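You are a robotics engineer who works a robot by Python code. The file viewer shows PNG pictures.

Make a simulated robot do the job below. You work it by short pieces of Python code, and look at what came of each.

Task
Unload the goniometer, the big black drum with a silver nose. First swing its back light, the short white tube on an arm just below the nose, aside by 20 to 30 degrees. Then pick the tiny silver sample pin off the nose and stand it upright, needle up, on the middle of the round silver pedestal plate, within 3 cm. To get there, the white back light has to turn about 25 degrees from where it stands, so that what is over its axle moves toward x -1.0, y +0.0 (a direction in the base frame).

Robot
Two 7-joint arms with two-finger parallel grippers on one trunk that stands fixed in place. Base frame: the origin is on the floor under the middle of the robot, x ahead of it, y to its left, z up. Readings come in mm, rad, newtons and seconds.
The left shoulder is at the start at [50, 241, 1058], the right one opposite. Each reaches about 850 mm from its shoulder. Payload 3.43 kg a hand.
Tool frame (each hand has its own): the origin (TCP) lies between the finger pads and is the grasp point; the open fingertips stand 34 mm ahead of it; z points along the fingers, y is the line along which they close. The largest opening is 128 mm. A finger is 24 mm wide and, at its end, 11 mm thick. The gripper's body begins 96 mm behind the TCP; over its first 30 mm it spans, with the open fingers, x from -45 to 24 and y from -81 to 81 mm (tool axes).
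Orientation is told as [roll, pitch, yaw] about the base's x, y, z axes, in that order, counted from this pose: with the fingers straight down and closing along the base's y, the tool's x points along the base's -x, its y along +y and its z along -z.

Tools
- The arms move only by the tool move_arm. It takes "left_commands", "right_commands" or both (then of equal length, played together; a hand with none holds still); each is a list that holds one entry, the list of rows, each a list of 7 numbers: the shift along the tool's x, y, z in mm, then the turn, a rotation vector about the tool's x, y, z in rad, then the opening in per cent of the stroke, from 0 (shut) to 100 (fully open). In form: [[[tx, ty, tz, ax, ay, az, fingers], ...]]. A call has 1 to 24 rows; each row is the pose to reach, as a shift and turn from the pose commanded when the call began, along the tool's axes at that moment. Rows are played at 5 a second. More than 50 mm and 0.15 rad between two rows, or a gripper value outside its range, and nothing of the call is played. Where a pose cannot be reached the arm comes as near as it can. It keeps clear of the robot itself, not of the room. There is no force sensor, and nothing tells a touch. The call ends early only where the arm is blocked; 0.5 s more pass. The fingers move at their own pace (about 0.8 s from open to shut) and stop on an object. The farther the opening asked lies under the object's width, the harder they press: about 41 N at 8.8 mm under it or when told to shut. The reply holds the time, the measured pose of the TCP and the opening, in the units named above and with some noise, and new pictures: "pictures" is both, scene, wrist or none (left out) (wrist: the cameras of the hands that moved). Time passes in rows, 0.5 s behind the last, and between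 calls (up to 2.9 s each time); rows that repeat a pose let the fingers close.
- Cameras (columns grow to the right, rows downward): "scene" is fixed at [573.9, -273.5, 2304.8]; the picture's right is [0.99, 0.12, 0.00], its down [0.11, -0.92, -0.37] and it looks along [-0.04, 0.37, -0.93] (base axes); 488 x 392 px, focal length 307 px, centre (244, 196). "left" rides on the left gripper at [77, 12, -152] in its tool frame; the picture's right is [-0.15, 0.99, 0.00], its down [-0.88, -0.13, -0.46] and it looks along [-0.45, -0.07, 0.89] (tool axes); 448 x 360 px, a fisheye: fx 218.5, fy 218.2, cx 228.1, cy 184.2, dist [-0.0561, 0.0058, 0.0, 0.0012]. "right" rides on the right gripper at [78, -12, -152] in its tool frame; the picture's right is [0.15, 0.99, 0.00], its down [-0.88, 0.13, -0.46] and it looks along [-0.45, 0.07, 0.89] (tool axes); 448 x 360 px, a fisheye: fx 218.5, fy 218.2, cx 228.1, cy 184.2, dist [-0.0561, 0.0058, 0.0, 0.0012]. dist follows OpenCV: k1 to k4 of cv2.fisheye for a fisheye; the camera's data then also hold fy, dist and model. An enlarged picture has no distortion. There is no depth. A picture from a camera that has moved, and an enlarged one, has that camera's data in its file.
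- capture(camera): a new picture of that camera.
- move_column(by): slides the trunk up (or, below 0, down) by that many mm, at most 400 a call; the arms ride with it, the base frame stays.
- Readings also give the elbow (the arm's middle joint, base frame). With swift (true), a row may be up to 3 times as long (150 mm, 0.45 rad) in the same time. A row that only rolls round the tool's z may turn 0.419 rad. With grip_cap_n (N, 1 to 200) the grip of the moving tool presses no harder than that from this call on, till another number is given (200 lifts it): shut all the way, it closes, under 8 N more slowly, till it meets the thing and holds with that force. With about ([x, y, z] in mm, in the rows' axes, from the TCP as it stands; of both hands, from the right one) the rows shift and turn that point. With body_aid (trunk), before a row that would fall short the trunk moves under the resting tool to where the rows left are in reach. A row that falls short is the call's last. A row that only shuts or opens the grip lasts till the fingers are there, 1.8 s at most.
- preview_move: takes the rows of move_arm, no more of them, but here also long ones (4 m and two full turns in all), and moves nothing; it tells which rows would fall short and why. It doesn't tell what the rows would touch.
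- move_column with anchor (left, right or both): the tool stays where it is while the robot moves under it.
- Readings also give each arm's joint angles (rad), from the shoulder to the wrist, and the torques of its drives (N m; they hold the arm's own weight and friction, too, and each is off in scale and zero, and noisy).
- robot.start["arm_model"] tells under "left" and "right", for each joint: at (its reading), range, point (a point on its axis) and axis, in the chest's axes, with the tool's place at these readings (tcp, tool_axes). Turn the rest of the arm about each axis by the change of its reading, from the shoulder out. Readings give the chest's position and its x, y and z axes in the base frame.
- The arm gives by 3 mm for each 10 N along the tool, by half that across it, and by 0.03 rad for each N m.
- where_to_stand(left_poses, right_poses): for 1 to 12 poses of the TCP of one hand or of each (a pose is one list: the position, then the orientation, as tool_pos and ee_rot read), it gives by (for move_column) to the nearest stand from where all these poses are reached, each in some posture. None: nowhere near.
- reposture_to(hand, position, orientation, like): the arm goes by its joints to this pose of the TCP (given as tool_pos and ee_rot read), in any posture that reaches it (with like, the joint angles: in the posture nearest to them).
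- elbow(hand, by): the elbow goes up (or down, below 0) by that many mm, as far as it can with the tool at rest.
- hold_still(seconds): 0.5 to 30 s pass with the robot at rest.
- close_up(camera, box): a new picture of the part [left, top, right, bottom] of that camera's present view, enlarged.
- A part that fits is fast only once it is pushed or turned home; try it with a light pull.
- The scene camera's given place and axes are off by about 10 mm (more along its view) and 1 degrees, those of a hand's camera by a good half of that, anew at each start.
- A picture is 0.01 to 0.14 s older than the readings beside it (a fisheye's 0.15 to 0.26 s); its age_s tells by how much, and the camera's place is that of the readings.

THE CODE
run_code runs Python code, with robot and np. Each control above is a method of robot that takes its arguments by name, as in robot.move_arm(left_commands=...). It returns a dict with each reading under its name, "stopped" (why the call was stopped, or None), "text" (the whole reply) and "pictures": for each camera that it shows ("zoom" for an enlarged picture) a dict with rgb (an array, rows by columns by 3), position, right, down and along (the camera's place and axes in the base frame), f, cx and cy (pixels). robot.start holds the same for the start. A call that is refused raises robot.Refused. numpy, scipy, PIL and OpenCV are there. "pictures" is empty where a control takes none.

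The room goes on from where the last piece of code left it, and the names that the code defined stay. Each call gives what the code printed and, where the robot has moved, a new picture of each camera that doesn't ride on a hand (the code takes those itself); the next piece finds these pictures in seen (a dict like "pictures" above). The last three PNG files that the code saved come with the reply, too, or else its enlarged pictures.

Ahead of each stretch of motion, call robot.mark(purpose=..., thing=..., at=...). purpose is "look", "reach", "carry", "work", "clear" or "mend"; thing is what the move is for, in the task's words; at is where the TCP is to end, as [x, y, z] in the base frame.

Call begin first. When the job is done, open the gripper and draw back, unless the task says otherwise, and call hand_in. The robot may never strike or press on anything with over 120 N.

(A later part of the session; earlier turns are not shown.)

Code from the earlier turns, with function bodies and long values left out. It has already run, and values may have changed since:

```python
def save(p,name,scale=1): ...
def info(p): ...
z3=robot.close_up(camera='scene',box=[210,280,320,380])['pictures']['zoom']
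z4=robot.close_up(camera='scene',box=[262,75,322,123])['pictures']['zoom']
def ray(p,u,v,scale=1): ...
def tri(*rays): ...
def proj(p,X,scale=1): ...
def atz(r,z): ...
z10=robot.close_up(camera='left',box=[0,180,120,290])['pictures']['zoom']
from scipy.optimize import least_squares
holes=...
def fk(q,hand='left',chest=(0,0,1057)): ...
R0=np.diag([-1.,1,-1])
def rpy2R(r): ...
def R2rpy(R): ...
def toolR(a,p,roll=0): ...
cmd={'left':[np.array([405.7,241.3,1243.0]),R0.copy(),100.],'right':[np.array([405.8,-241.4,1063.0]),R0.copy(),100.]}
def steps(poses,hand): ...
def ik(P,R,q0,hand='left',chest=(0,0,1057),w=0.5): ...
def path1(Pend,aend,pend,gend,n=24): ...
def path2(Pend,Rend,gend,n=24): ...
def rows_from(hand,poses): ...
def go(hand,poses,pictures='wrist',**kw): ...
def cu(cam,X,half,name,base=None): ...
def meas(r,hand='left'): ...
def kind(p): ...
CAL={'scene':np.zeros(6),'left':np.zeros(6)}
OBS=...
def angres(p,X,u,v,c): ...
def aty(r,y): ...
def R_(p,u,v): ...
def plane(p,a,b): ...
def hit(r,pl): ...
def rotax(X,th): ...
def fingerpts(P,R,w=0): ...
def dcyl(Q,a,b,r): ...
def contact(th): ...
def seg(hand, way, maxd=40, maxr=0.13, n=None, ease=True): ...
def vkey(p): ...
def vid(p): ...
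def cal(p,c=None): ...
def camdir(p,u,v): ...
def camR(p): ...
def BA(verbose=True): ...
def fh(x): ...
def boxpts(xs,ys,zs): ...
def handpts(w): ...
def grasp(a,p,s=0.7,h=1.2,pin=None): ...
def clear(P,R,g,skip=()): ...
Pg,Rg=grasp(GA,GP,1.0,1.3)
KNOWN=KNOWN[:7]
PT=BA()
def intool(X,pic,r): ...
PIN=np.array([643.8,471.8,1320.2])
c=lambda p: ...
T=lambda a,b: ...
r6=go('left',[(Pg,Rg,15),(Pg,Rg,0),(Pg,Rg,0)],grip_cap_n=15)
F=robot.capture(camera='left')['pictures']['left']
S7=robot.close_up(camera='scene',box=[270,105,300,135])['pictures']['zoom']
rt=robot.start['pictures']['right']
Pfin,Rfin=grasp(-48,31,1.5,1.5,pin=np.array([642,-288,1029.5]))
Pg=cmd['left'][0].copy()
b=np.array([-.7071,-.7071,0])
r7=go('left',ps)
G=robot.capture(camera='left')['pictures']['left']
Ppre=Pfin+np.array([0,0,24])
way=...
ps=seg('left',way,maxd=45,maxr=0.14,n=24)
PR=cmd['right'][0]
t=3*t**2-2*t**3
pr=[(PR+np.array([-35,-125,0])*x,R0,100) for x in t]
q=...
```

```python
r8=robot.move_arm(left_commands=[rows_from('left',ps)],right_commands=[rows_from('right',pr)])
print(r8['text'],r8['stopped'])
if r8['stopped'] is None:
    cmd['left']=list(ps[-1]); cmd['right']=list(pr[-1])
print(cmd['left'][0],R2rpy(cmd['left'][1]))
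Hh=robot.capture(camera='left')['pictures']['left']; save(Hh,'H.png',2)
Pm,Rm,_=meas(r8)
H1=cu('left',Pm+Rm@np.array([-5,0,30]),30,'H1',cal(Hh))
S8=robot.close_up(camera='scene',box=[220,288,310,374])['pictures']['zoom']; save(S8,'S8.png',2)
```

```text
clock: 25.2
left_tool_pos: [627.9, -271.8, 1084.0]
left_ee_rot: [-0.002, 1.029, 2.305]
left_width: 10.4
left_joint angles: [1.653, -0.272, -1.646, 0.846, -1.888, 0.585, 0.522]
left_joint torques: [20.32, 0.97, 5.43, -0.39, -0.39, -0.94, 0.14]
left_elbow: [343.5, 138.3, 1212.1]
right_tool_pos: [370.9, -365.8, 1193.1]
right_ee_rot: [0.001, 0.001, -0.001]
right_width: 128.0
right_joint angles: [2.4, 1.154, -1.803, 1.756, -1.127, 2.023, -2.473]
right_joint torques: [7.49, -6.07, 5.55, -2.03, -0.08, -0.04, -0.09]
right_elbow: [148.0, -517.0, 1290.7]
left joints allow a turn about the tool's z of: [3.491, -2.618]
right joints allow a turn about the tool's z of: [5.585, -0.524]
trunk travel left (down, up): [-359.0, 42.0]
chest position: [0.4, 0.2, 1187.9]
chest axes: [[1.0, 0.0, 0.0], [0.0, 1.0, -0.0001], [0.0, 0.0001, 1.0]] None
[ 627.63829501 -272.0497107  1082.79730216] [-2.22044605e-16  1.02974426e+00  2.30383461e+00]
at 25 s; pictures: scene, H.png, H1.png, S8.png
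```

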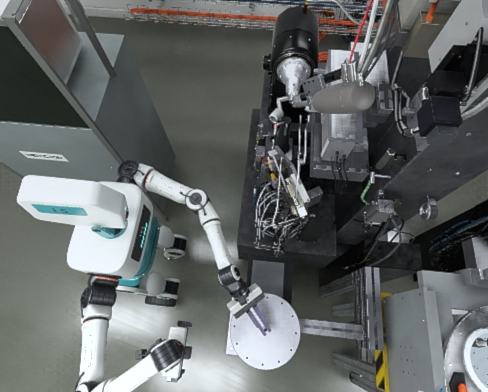

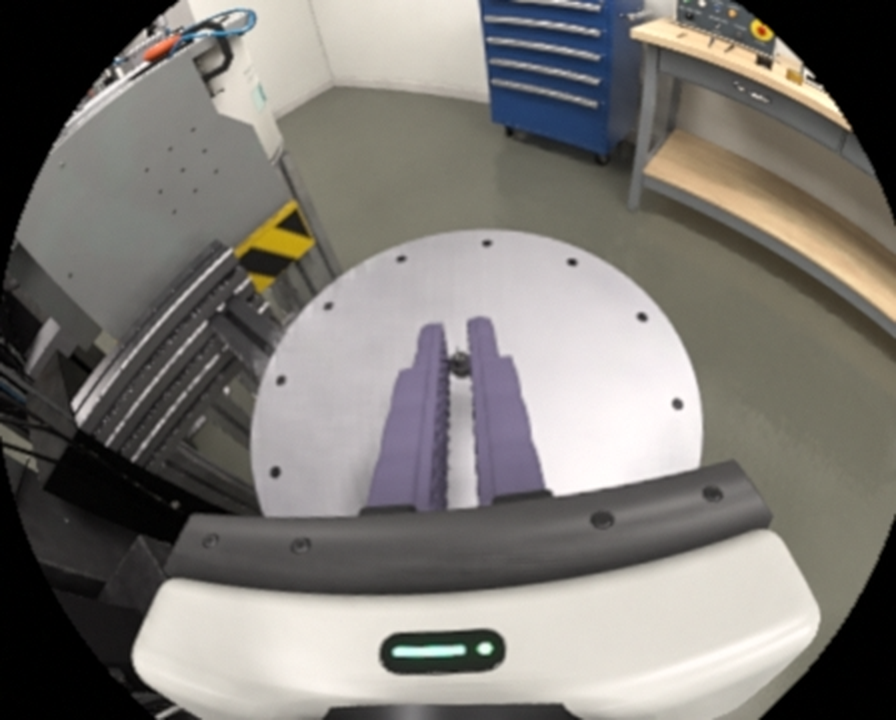

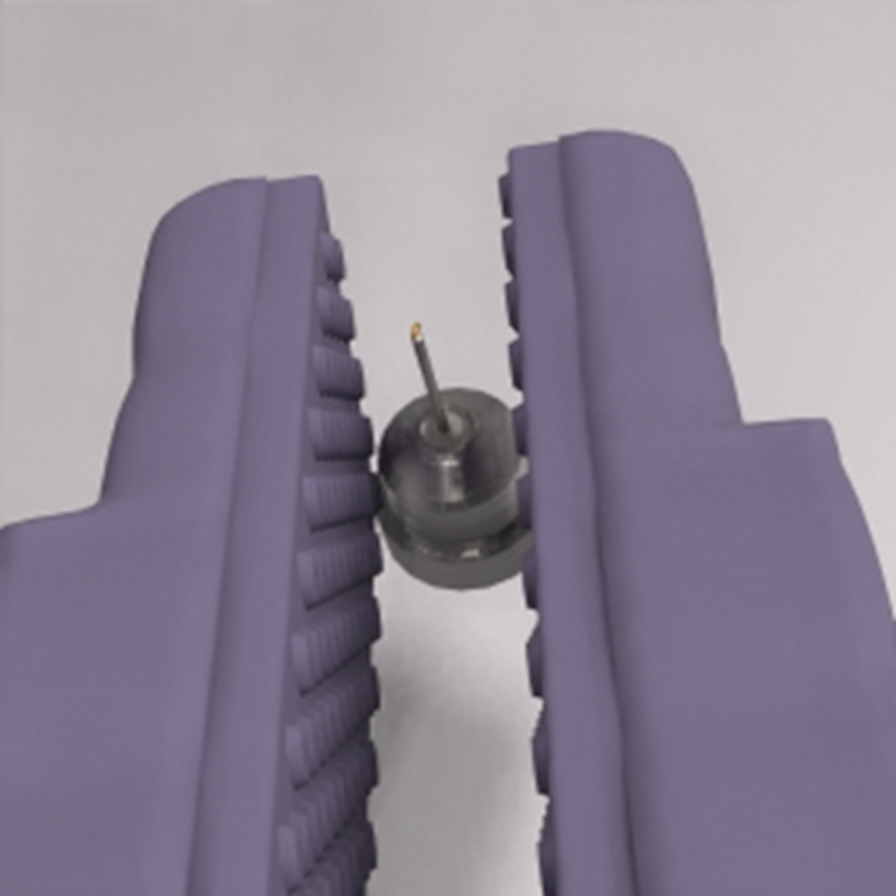

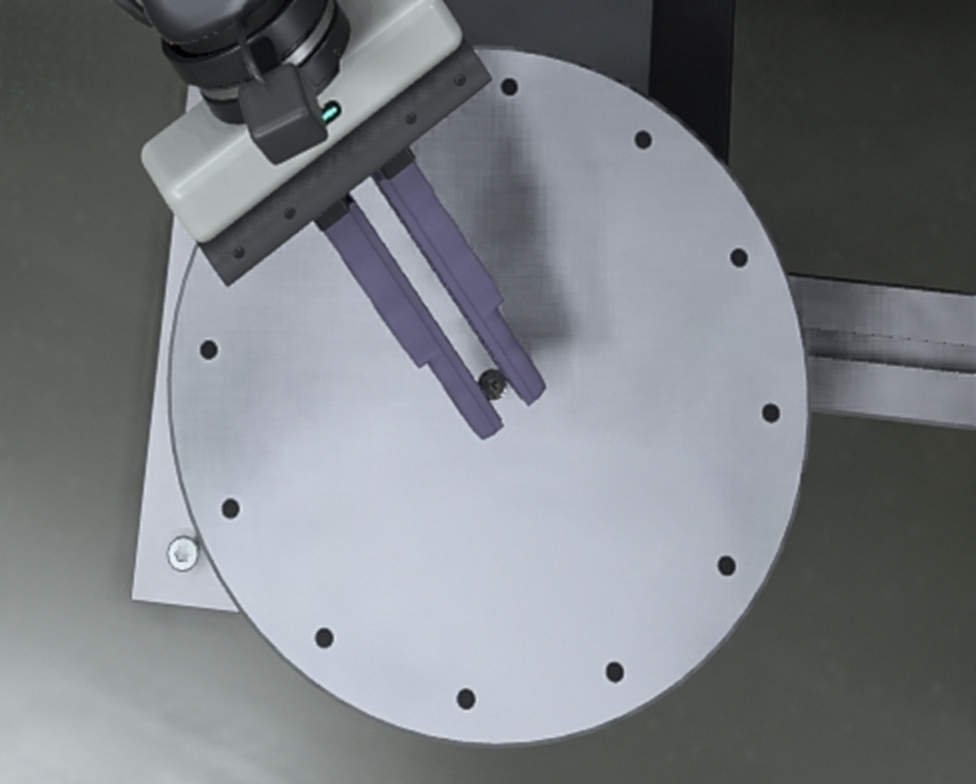

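```python
from scipy import ndimage as ndi
def blob(p,u,v,r):
    g=np.asarray(p['rgb']).astype(float).mean(2); y0,x0=int(max(v-r,0)),int(max(u-r,0)); s=g[y0:int(v+r),x0:int(u+r)]
    th=(np.median(s)+s.min())/2; lab,n=ndi.label(s<th)
    cs=ndi.center_of_mass(s<th,lab,range(1,n+1)); sz=ndi.sum(s<th,lab,range(1,n+1))
    k=min([i for i in range(n) if sz[i]>=4],key=lambda i:np.hypot(cs[i][1]+x0-u,cs[i][0]+y0-v))
    return cs[k][1]+x0,cs[k][0]+y0
hh=[(275,472),(281,380),(328,306),(402,259),(487,243),(572,262),(642,317),(677,404)]
HK={k:v for k,v in PT.items() if k[0]=='h' and k[1:].isdigit()}; HK['h7']=np.array([583,-391,1029.])
loc={}
for u,v in hh:
    X=atz(ray(cal(Hh),u,v,2),1029.5); k=min(HK,key=lambda k:np.linalg.norm(HK[k]-X))
    z=robot.close_up(camera='left',box=[u//2-15,v//2-15,u//2+15,v//2+15])['pictures']['zoom']
    a,b=proj(cal(z),X); a,b=blob(z,a,b,40)
    if k not in OBS: OBS[k]=[(z3,holes[int(k[1:])][0]*2+.5,holes[int(k[1:])][1]*2+.5)]
    OBS[k].append((z,a*2+.5,b*2+.5)); loc[k]=(z,a,b)
    print(k,X,atz(ray(cal(z),a,b),1029.5),HK[k].round(1))
for k in OBS:
    if k[0]=='h' and k[1:].isdigit():
        p,u,v=OBS[k][0]; a,b=blob(z3,(u-.5)/2,(v-.5)/2,9); OBS[k][0]=(z3,a*2+.5,b*2+.5)
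P,R,w=meas(r8)
for (sy,sx),p,u,v in [((-1,12),H1,320,175),((1,12),H1,510,150),((-1,12),S8,529,405),((1,12),S8,503,425)]:
    KNOWN.append((P+R@np.array([sx*0.97,sy*(w/2+0.7),34]),p,u,v))
PT=BA()
HH=np.array([PT['h%d'%i] for i in range(12)]); print('plate',HH.mean(0),np.linalg.norm(HH-HH.mean(0),axis=1).round(1))
Ht=np.array([P+R@intool(PT[k],Hh,r8) for k in PT if k[0]=='h' and k[1:].isdigit()]); print('as seen from here',Ht.mean(0))
save(Hh,'H.png',1)
```

```text
h1 [ 703.5 -186.4 1029.5] [ 702.4 -186.4 1029.5] [ 701.5 -185.1 1029.5]
h2 [ 746.9 -229.9 1029.5] [ 745.7 -229.6 1029.5] [ 744.6 -228.6 1029.6]
h3 [ 762.8 -289.  1029.5] [ 761.6 -288.8 1029.5] [ 760.8 -287.9 1029.6]
h4 [ 746.3 -348.3 1029.5] [ 745.7 -347.9 1029.5] [ 744.4 -346.5 1028.8]
h5 [ 703.6 -391.8 1029.5] [ 702.4 -391.1 1029.5] [ 701.1 -389.9 1030.7]
h6 [ 644.4 -407.4 1029.5] [ 643.3 -406.9 1029.5] [ 642.2 -406.5 1027.6]
h7 [ 584.8 -391.2 1029.5] [ 584.1 -390.9 1029.5] [ 583. -391. 1029.]
h8 [ 541.7 -347.9 1029.5] [ 540.9 -347.6 1029.5] [ 539.8 -347.3 1029.1]
{'scene': [0.0082, -0.002, 0.0188, -2.0402, -10.5573, -1.7909], 'left': [-0.0056, 0.0005, -0.0016, -2.4187, -4.2859, -6.3721]}
[[-1.900e-03  2.300e-03 -9.000e-04  3.620e-01 -7.300e-02 -3.030e-02]
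 [-5.000e-04 -5.000e-04  9.200e-03  2.411e-01 -1.393e-01 -9.237e-01]
 [-2.900e-03  1.200e-03 -1.400e-03  2.977e-01  6.294e-01 -2.200e-03]
 [-4.000e-04  3.100e-03 -0.000e+00  8.292e-01  2.037e-01  1.200e-03]
 [ 2.000e-03 -1.000e-03 -2.600e-03 -5.146e-01 -3.050e-02  4.452e-01]
 [-0.000e+00 -0.000e+00 -0.000e+00  0.000e+00  0.000e+00  0.000e+00]
 [-0.000e+00  0.000e+00 -0.000e+00  0.000e+00  0.000e+00 -0.000e+00]
 [-1.500e-03  2.000e-04 -4.000e-04  8.080e-02  3.286e-01 -3.022e-01]]
tip [ 643.8  471.8 1341.6] [0.2 0.8 0.2 0.1 0.  0.3]
mouth [ 593.5  488.6 1350.7] [0.2 0.5 0.2 0.1]
nose [ 659.   492.7 1398.8] [0.9 0.7 0.5]
rod [ 699.2  470.5 1350.7] [1.1 0.7 0.2 0.4 0.4]
wblock [ 627.2  527.9 1258.7] [0.5 1.  1.1]
armcorner [ 600.   591.3 1343.9] [0.3 0.2 0.2]
topscrew [ 659.7  548.6 1426.9] [0.2 0.1 0.1]
sidescrew [ 636.4  525.8 1398. ] [0.2 0.1 0.1 0. ]
pink [ 610.1  434.7 1335.5] [0.4 0.4 0. ]
blackrod [ 615.1  445.6 1341.5] [0.4 0.2 0.1 0.2]
handle [ 650.1  430.9 1325.5] [0.6 0.3 0.2 0.5]
disc [ 649.7  467.3 1319.6] [0.4 0.1 0.1 0.2]
pinneck [ 643.7  471.9 1330.6] [0.3 0.4 0.2 0.2 0.2]
h0 [ 642.2 -169.5 1030.5] [0.1 0.4 0.6]
h1 [ 701.3 -185.4 1029.6] [0.1 0.2 0.1]
h2 [ 744.6 -228.5 1029.7] [0.1 0.2 0. ]
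h3 [ 760.5 -287.6 1029.6] [0.  0.3 0. ]
h4 [ 745.  -346.8 1029.1] [0.1 1.4 1.1 0.1]
h5 [ 701.7 -390.  1029.8] [0.1 1.  0.7 0.3]
h6 [ 642.7 -406.1 1028.9] [0.1 0.9 0.2]
h8 [ 540.2 -347.1 1029.2] [0.  0.6 0.1]
h9 [ 524.2 -288.  1029.9] [0.1 0.5]
h10 [ 540.1 -228.9 1030.1] [0.1 0.4 0.3]
h11 [ 583.1 -185.5 1030.1] [0.1 0.2 0.4]
s1 [ 641.9  534.  1405.1] [0.1 0.1 0.1]
s2 [ 642.4  521.1 1404.8] [0.1 0.1 0.1]
s3 [ 642.1  534.  1390.9] [0. 0. 0.]
s4 [ 642.   521.1 1391.1] [0.1 0.  0.  0. ]
hexA [ 636.   454.7 1330. ] [0.1 0.6 0.4]
hexB [ 633.3  459.  1327. ] [0.1 0. ]
armcorner2 [ 609.1  591.4 1291.8] [0.2 0.2 0.3 0.2]
mouth2 [ 600.3  487.9 1294.6] [0.1 0.1]
bodytop [ 643.6  471.9 1328.1] [0.  0.1 0. ]
h7 [ 583.6 -390.3 1029.2] [0. 0.]
[1.3 0.3 1.3 0.3 1.8 1.  1.1 0.3 0.9 0.6 1.9 1.1 1.2 1.1 0.7]
plate [ 642.43081167 -287.8075641  1029.64546601] [118.3 118.1 118.1 118.1 118.3 118.1 118.3 118.2 118.2 118.3 118.1 118.3]
as seen from here [ 642.98980127 -288.31321932 1029.73492689]
at 25 s; pictures: H.png
```

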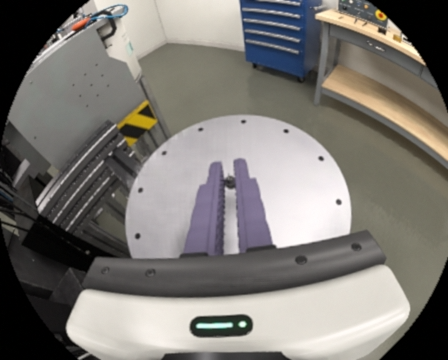

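```python
P0=cmd['left'][0].copy(); Pd=P0+np.array([0.5,-0.3,-26.6])
robot.mark(purpose='carry',thing='sample pin',at=Pd.round().tolist())
r9=go('left',[(P0+(Pd-P0)*s,Rfin,0) for s in (0.28,0.58,0.8,0.92,0.975,1.0)])
I=robot.capture(camera='left')['pictures']['left']
Pm,Rm,_=meas(r9)
I1=cu('left',Pm+Rm@np.array([-5,0,30]),30,'I1',cal(I))
zs=[]
for k in ('h1','h2','h3','h4','h5','h6','h7','h8'):
    u,v=proj(cal(I),PT[k]); z=robot.close_up(camera='left',box=[int(u)-15,int(v)-15,int(u)+15,int(v)+15])['pictures']['zoom']
    a,b=proj(cal(z),PT[k]); a,b=blob(z,a,b,45); zs.append((k,ray(cal(z,CAL['left']),a,b)))
f=least_squares(lambda x:np.concatenate([np.cross(PT[k]+x-o,d) for k,(o,d) in zs]),[0,0,0]); print('plate shift as seen now',f.x.round(2),np.abs(f.fun).max())
save(I1,'I1.png',2)
```

```text
clock: 26.8
left_tool_pos: [628.2, -272.7, 1058.4]
left_ee_rot: [-0.004, 1.032, 2.301]
left_width: 10.4
left_joint angles: [1.607, -0.276, -1.677, 0.846, -1.943, 0.546, 0.56]
left_joint torques: [19.4, 0.12, 5.68, -0.75, -0.18, -0.78, 0.04]
left_elbow: [344.4, 137.9, 1194.0]
right_tool_pos: [371.0, -366.0, 1192.9]
right_ee_rot: [0.001, 0.001, -0.001]
right_width: 128.0
right_joint angles: [2.398, 1.154, -1.803, 1.756, -1.127, 2.023, -2.475]
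right_joint torques: [7.9, -6.42, 5.32, -1.64, -0.01, 0.0, 0.0]
right_elbow: [148.0, -517.0, 1290.7]
left joints allow a turn about the tool's z of: [2.269, -2.618]
trunk travel left (down, up): [-359.0, 42.0]
chest position: [0.3, 0.1, 1187.9]
chest axes: [[1.0, 0.0, 0.0001], [0.0, 1.0, -0.0001], [-0.0001, 0.0001, 1.0]]
cmd [ 628.1 -272.3 1056.2] [-0.     1.03   2.304] stopped None
plate shift as seen now [ 1.09  0.32 -0.62] 0.263530541801245
at 27 s; pictures: scene, I1.png
```

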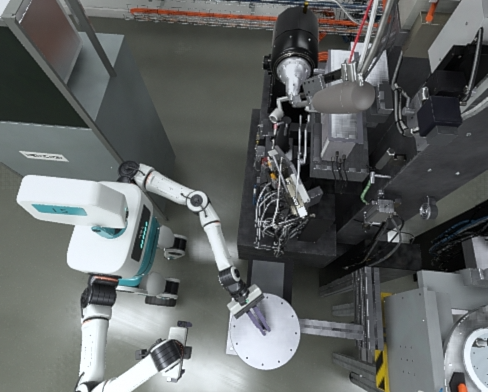

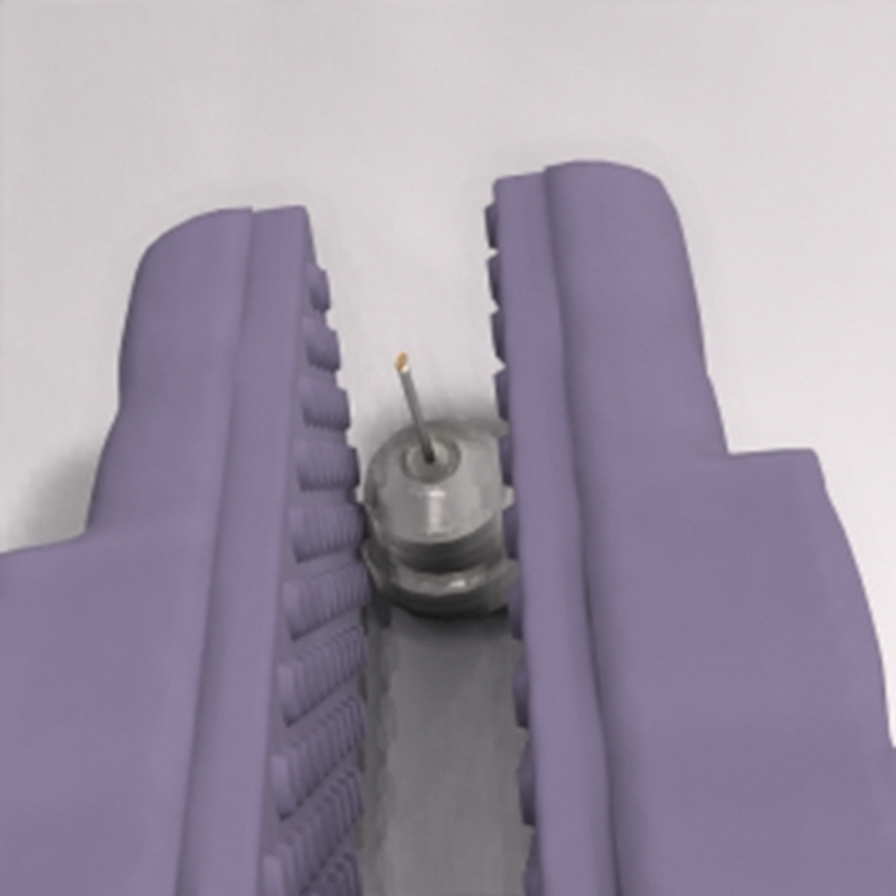

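```python
Pd=cmd['left'][0]+np.array([0,0,-0.7])
Pout=Pd+np.array([-95*np.cos(np.radians(-48)),-95*np.sin(np.radians(-48)),110])
robot.mark(purpose='clear',thing='sample pin',at=Pout.round().tolist())
r10=go('left',[(Pd,Rfin,0),(Pd,Rfin,0),(Pd,Rfin,22)])
J=robot.capture(camera='left')['pictures']['left']
Pm,Rm,_=meas(r10)
J1=cu('left',Pm+Rm@np.array([-5,0,30]),30,'J1',cal(J))
```

```text
clock: 27.9
left_tool_pos: [628.8, -270.5, 1057.5]
left_ee_rot: [-0.003, 1.031, 2.305]
left_width: 28.3
left_joint angles: [1.607, -0.272, -1.679, 0.846, -1.948, 0.545, 0.567]
left_joint torques: [18.0, -0.98, 4.84, 0.45, 0.09, -0.85, 0.11]
left_elbow: [340.7, 135.7, 1195.8]
right_tool_pos: [370.9, -365.8, 1193.0]
right_ee_rot: [0.001, 0.001, -0.001]
right_width: 128.0
right_joint angles: [2.398, 1.154, -1.803, 1.756, -1.127, 2.023, -2.473]
right_joint torques: [8.05, -6.11, 5.41, -1.65, 0.0, 0.01, -0.04]
right_elbow: [148.0, -517.0, 1290.7]
left joints allow a turn about the tool's z of: [2.269, -2.618]
trunk travel left (down, up): [-359.0, 42.0]
chest position: [0.2, 0.3, 1187.9]
chest axes: [[1.0, 0.0, 0.0003], [0.0, 1.0, -0.0003], [-0.0003, 0.0003, 1.0]]
cmd [ 628.1 -272.3 1055.5] [-0.     1.03   2.304] stopped None
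at 28 s; pictures: scene, J1.png
```

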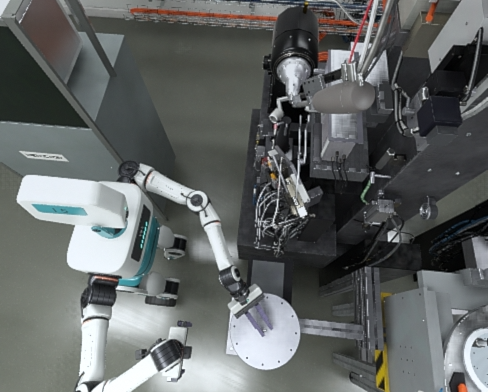

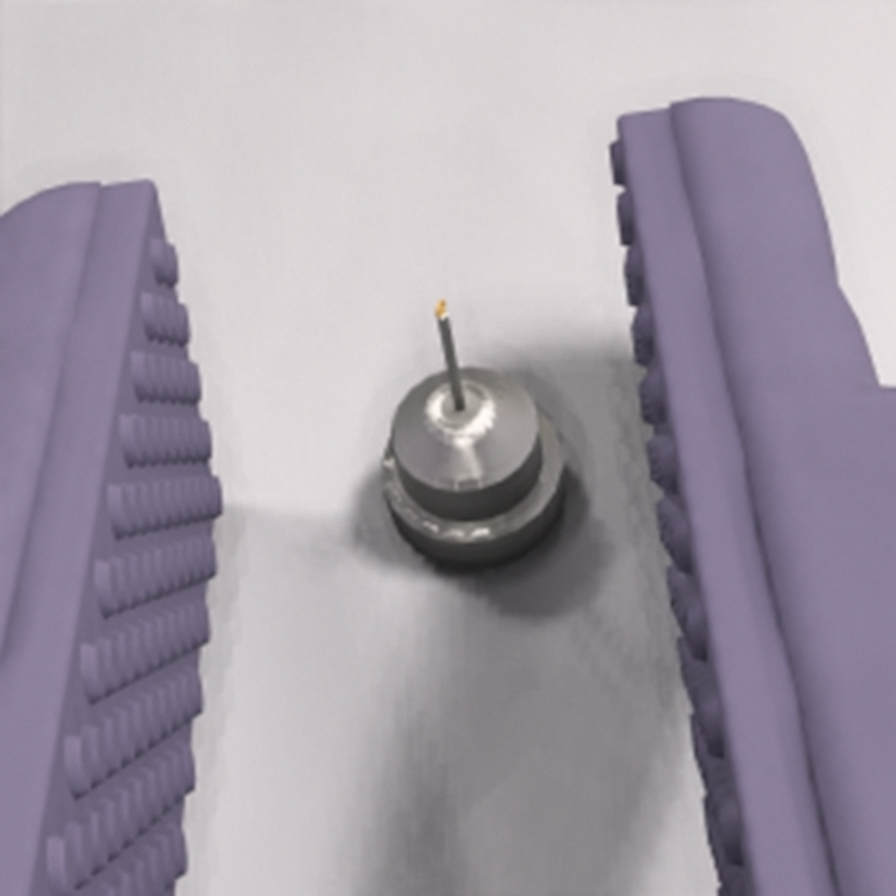

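```python
P0=cmd['left'][0].copy(); bk=-np.array([np.cos(np.radians(-48)),np.sin(np.radians(-48)),0])
ps=[(P0+bk*x+[0,0,z],Rfin,g) for x,z,g in ((2,8,26),(10,24,40),(26,46,60),(48,68,80),(70,88,100),(87,103,100),(95,110,100))]
pv=robot.preview_move(left_commands=[rows_from('left',ps)])['text']; print(pv)
r11=go('left',ps)
K=robot.capture(camera='left')['pictures']['left']
K1=cu('left',[642.5,-288,1040],22,'K1',cal(K))
S9=robot.close_up(camera='scene',box=[220,288,310,374])['pictures']['zoom']; save(S9,'S9.png',2)
S10=robot.close_up(camera='scene',box=[255,80,315,128])['pictures']['zoom']; save(S10,'S10.png',2)
```

```text
every row is in reach
clock: 29.8
left_tool_pos: [563.8, -201.5, 1167.2]
left_ee_rot: [0.01, 1.03, 2.311]
left_width: 128.0
left_joint angles: [1.869, 0.058, -1.618, 1.422, -1.951, 0.744, 0.829]
left_joint torques: [18.28, 1.06, 7.37, -1.59, -0.42, -0.81, 0.01]
left_elbow: [347.1, 240.7, 1276.1]
right_tool_pos: [371.1, -366.1, 1192.8]
right_ee_rot: [0.003, 0.001, -0.001]
right_width: 128.0
right_joint angles: [2.433, 1.148, -1.845, 1.754, -1.117, 2.011, -2.482]
right_joint torques: [8.19, -6.77, 5.13, -1.44, -0.04, -0.01, -0.03]
right_elbow: [148.3, -517.4, 1292.5]
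left joints allow a turn about the tool's z of: [4.014, -2.793]
trunk travel left (down, up): [-359.0, 42.0]
chest position: [-0.6, 0.2, 1186.7]
chest axes: [[1.0, 0.0, 0.0], [0.0, 1.0, 0.0001], [0.0, -0.0001, 1.0]]
cmd [ 564.6 -201.8 1165.5] [-0.     1.03   2.304] stopped None
at 30 s; pictures: scene, K1.png, S9.png, S10.png
```

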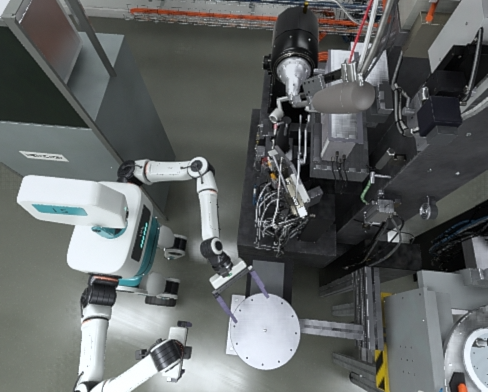

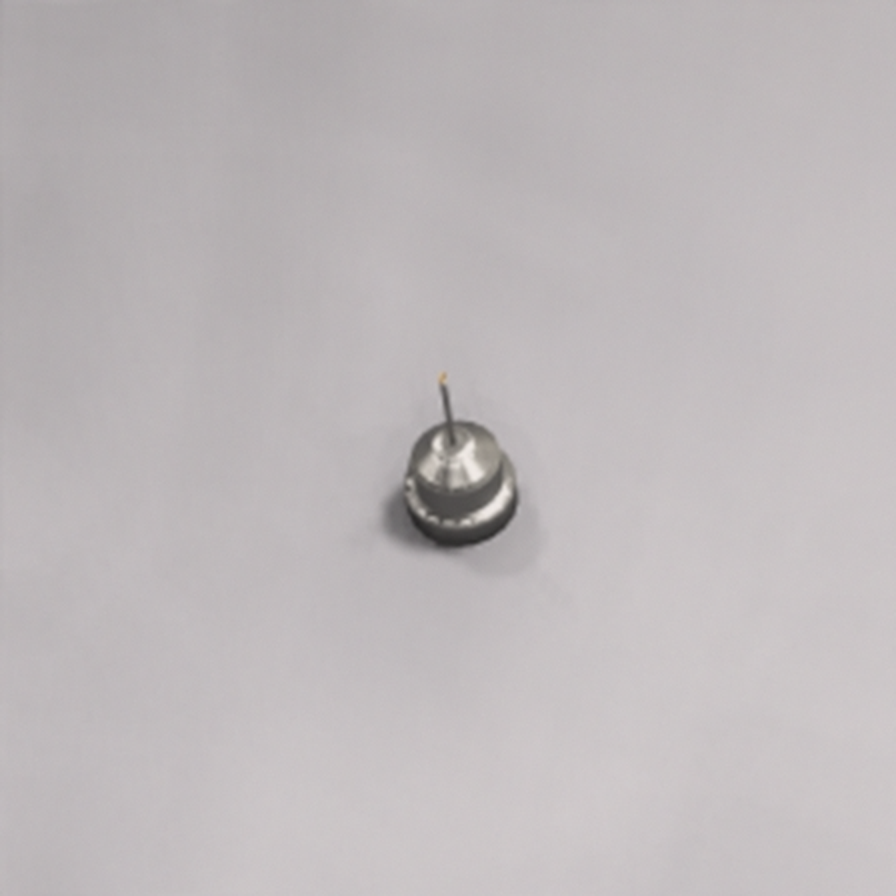

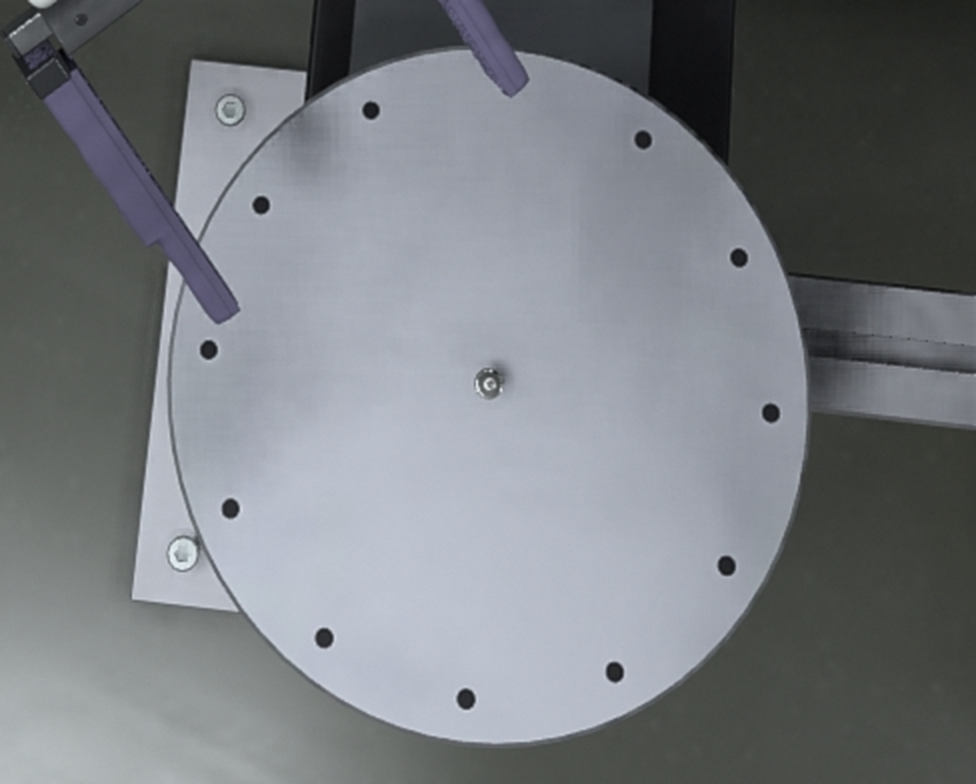

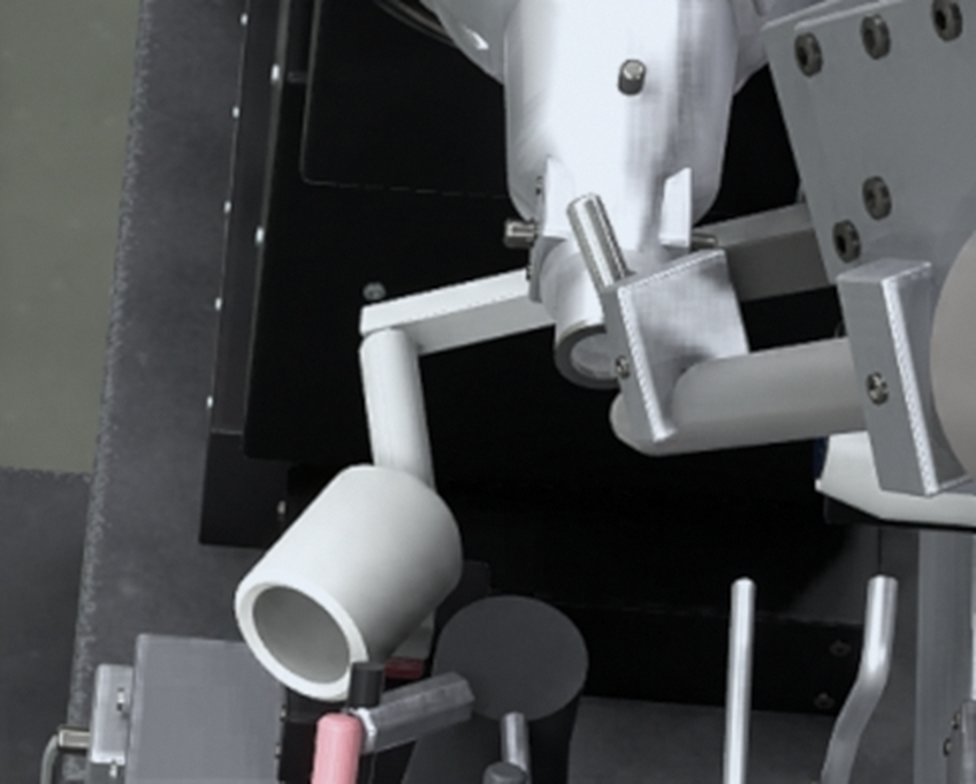

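```python
X=atz(R_(S9,488,384),1033); print('pin',X,'off centre',np.linalg.norm(X[:2]-HH.mean(0)[:2]).round(1))
ya=PT['armcorner'][1]; an=[]
for pic,pts in ((z4,[(230,241),(690,274)]),(S10,[(362,305),(805,203)])):
    a,b=[aty(R_(pic,*uv),ya) for uv in pts]; an.append(np.degrees(np.arctan2(b[2]-a[2],b[0]-a[0])))
print('light turned',round(an[1]-an[0],1))
```

```text
pin [ 642.3 -288.9 1033. ] off centre 1.1
light turned 24.9
at 30 s; pictures: none, as the robot has not moved
```

Request:
hand_in()

```text
Handed in.
```

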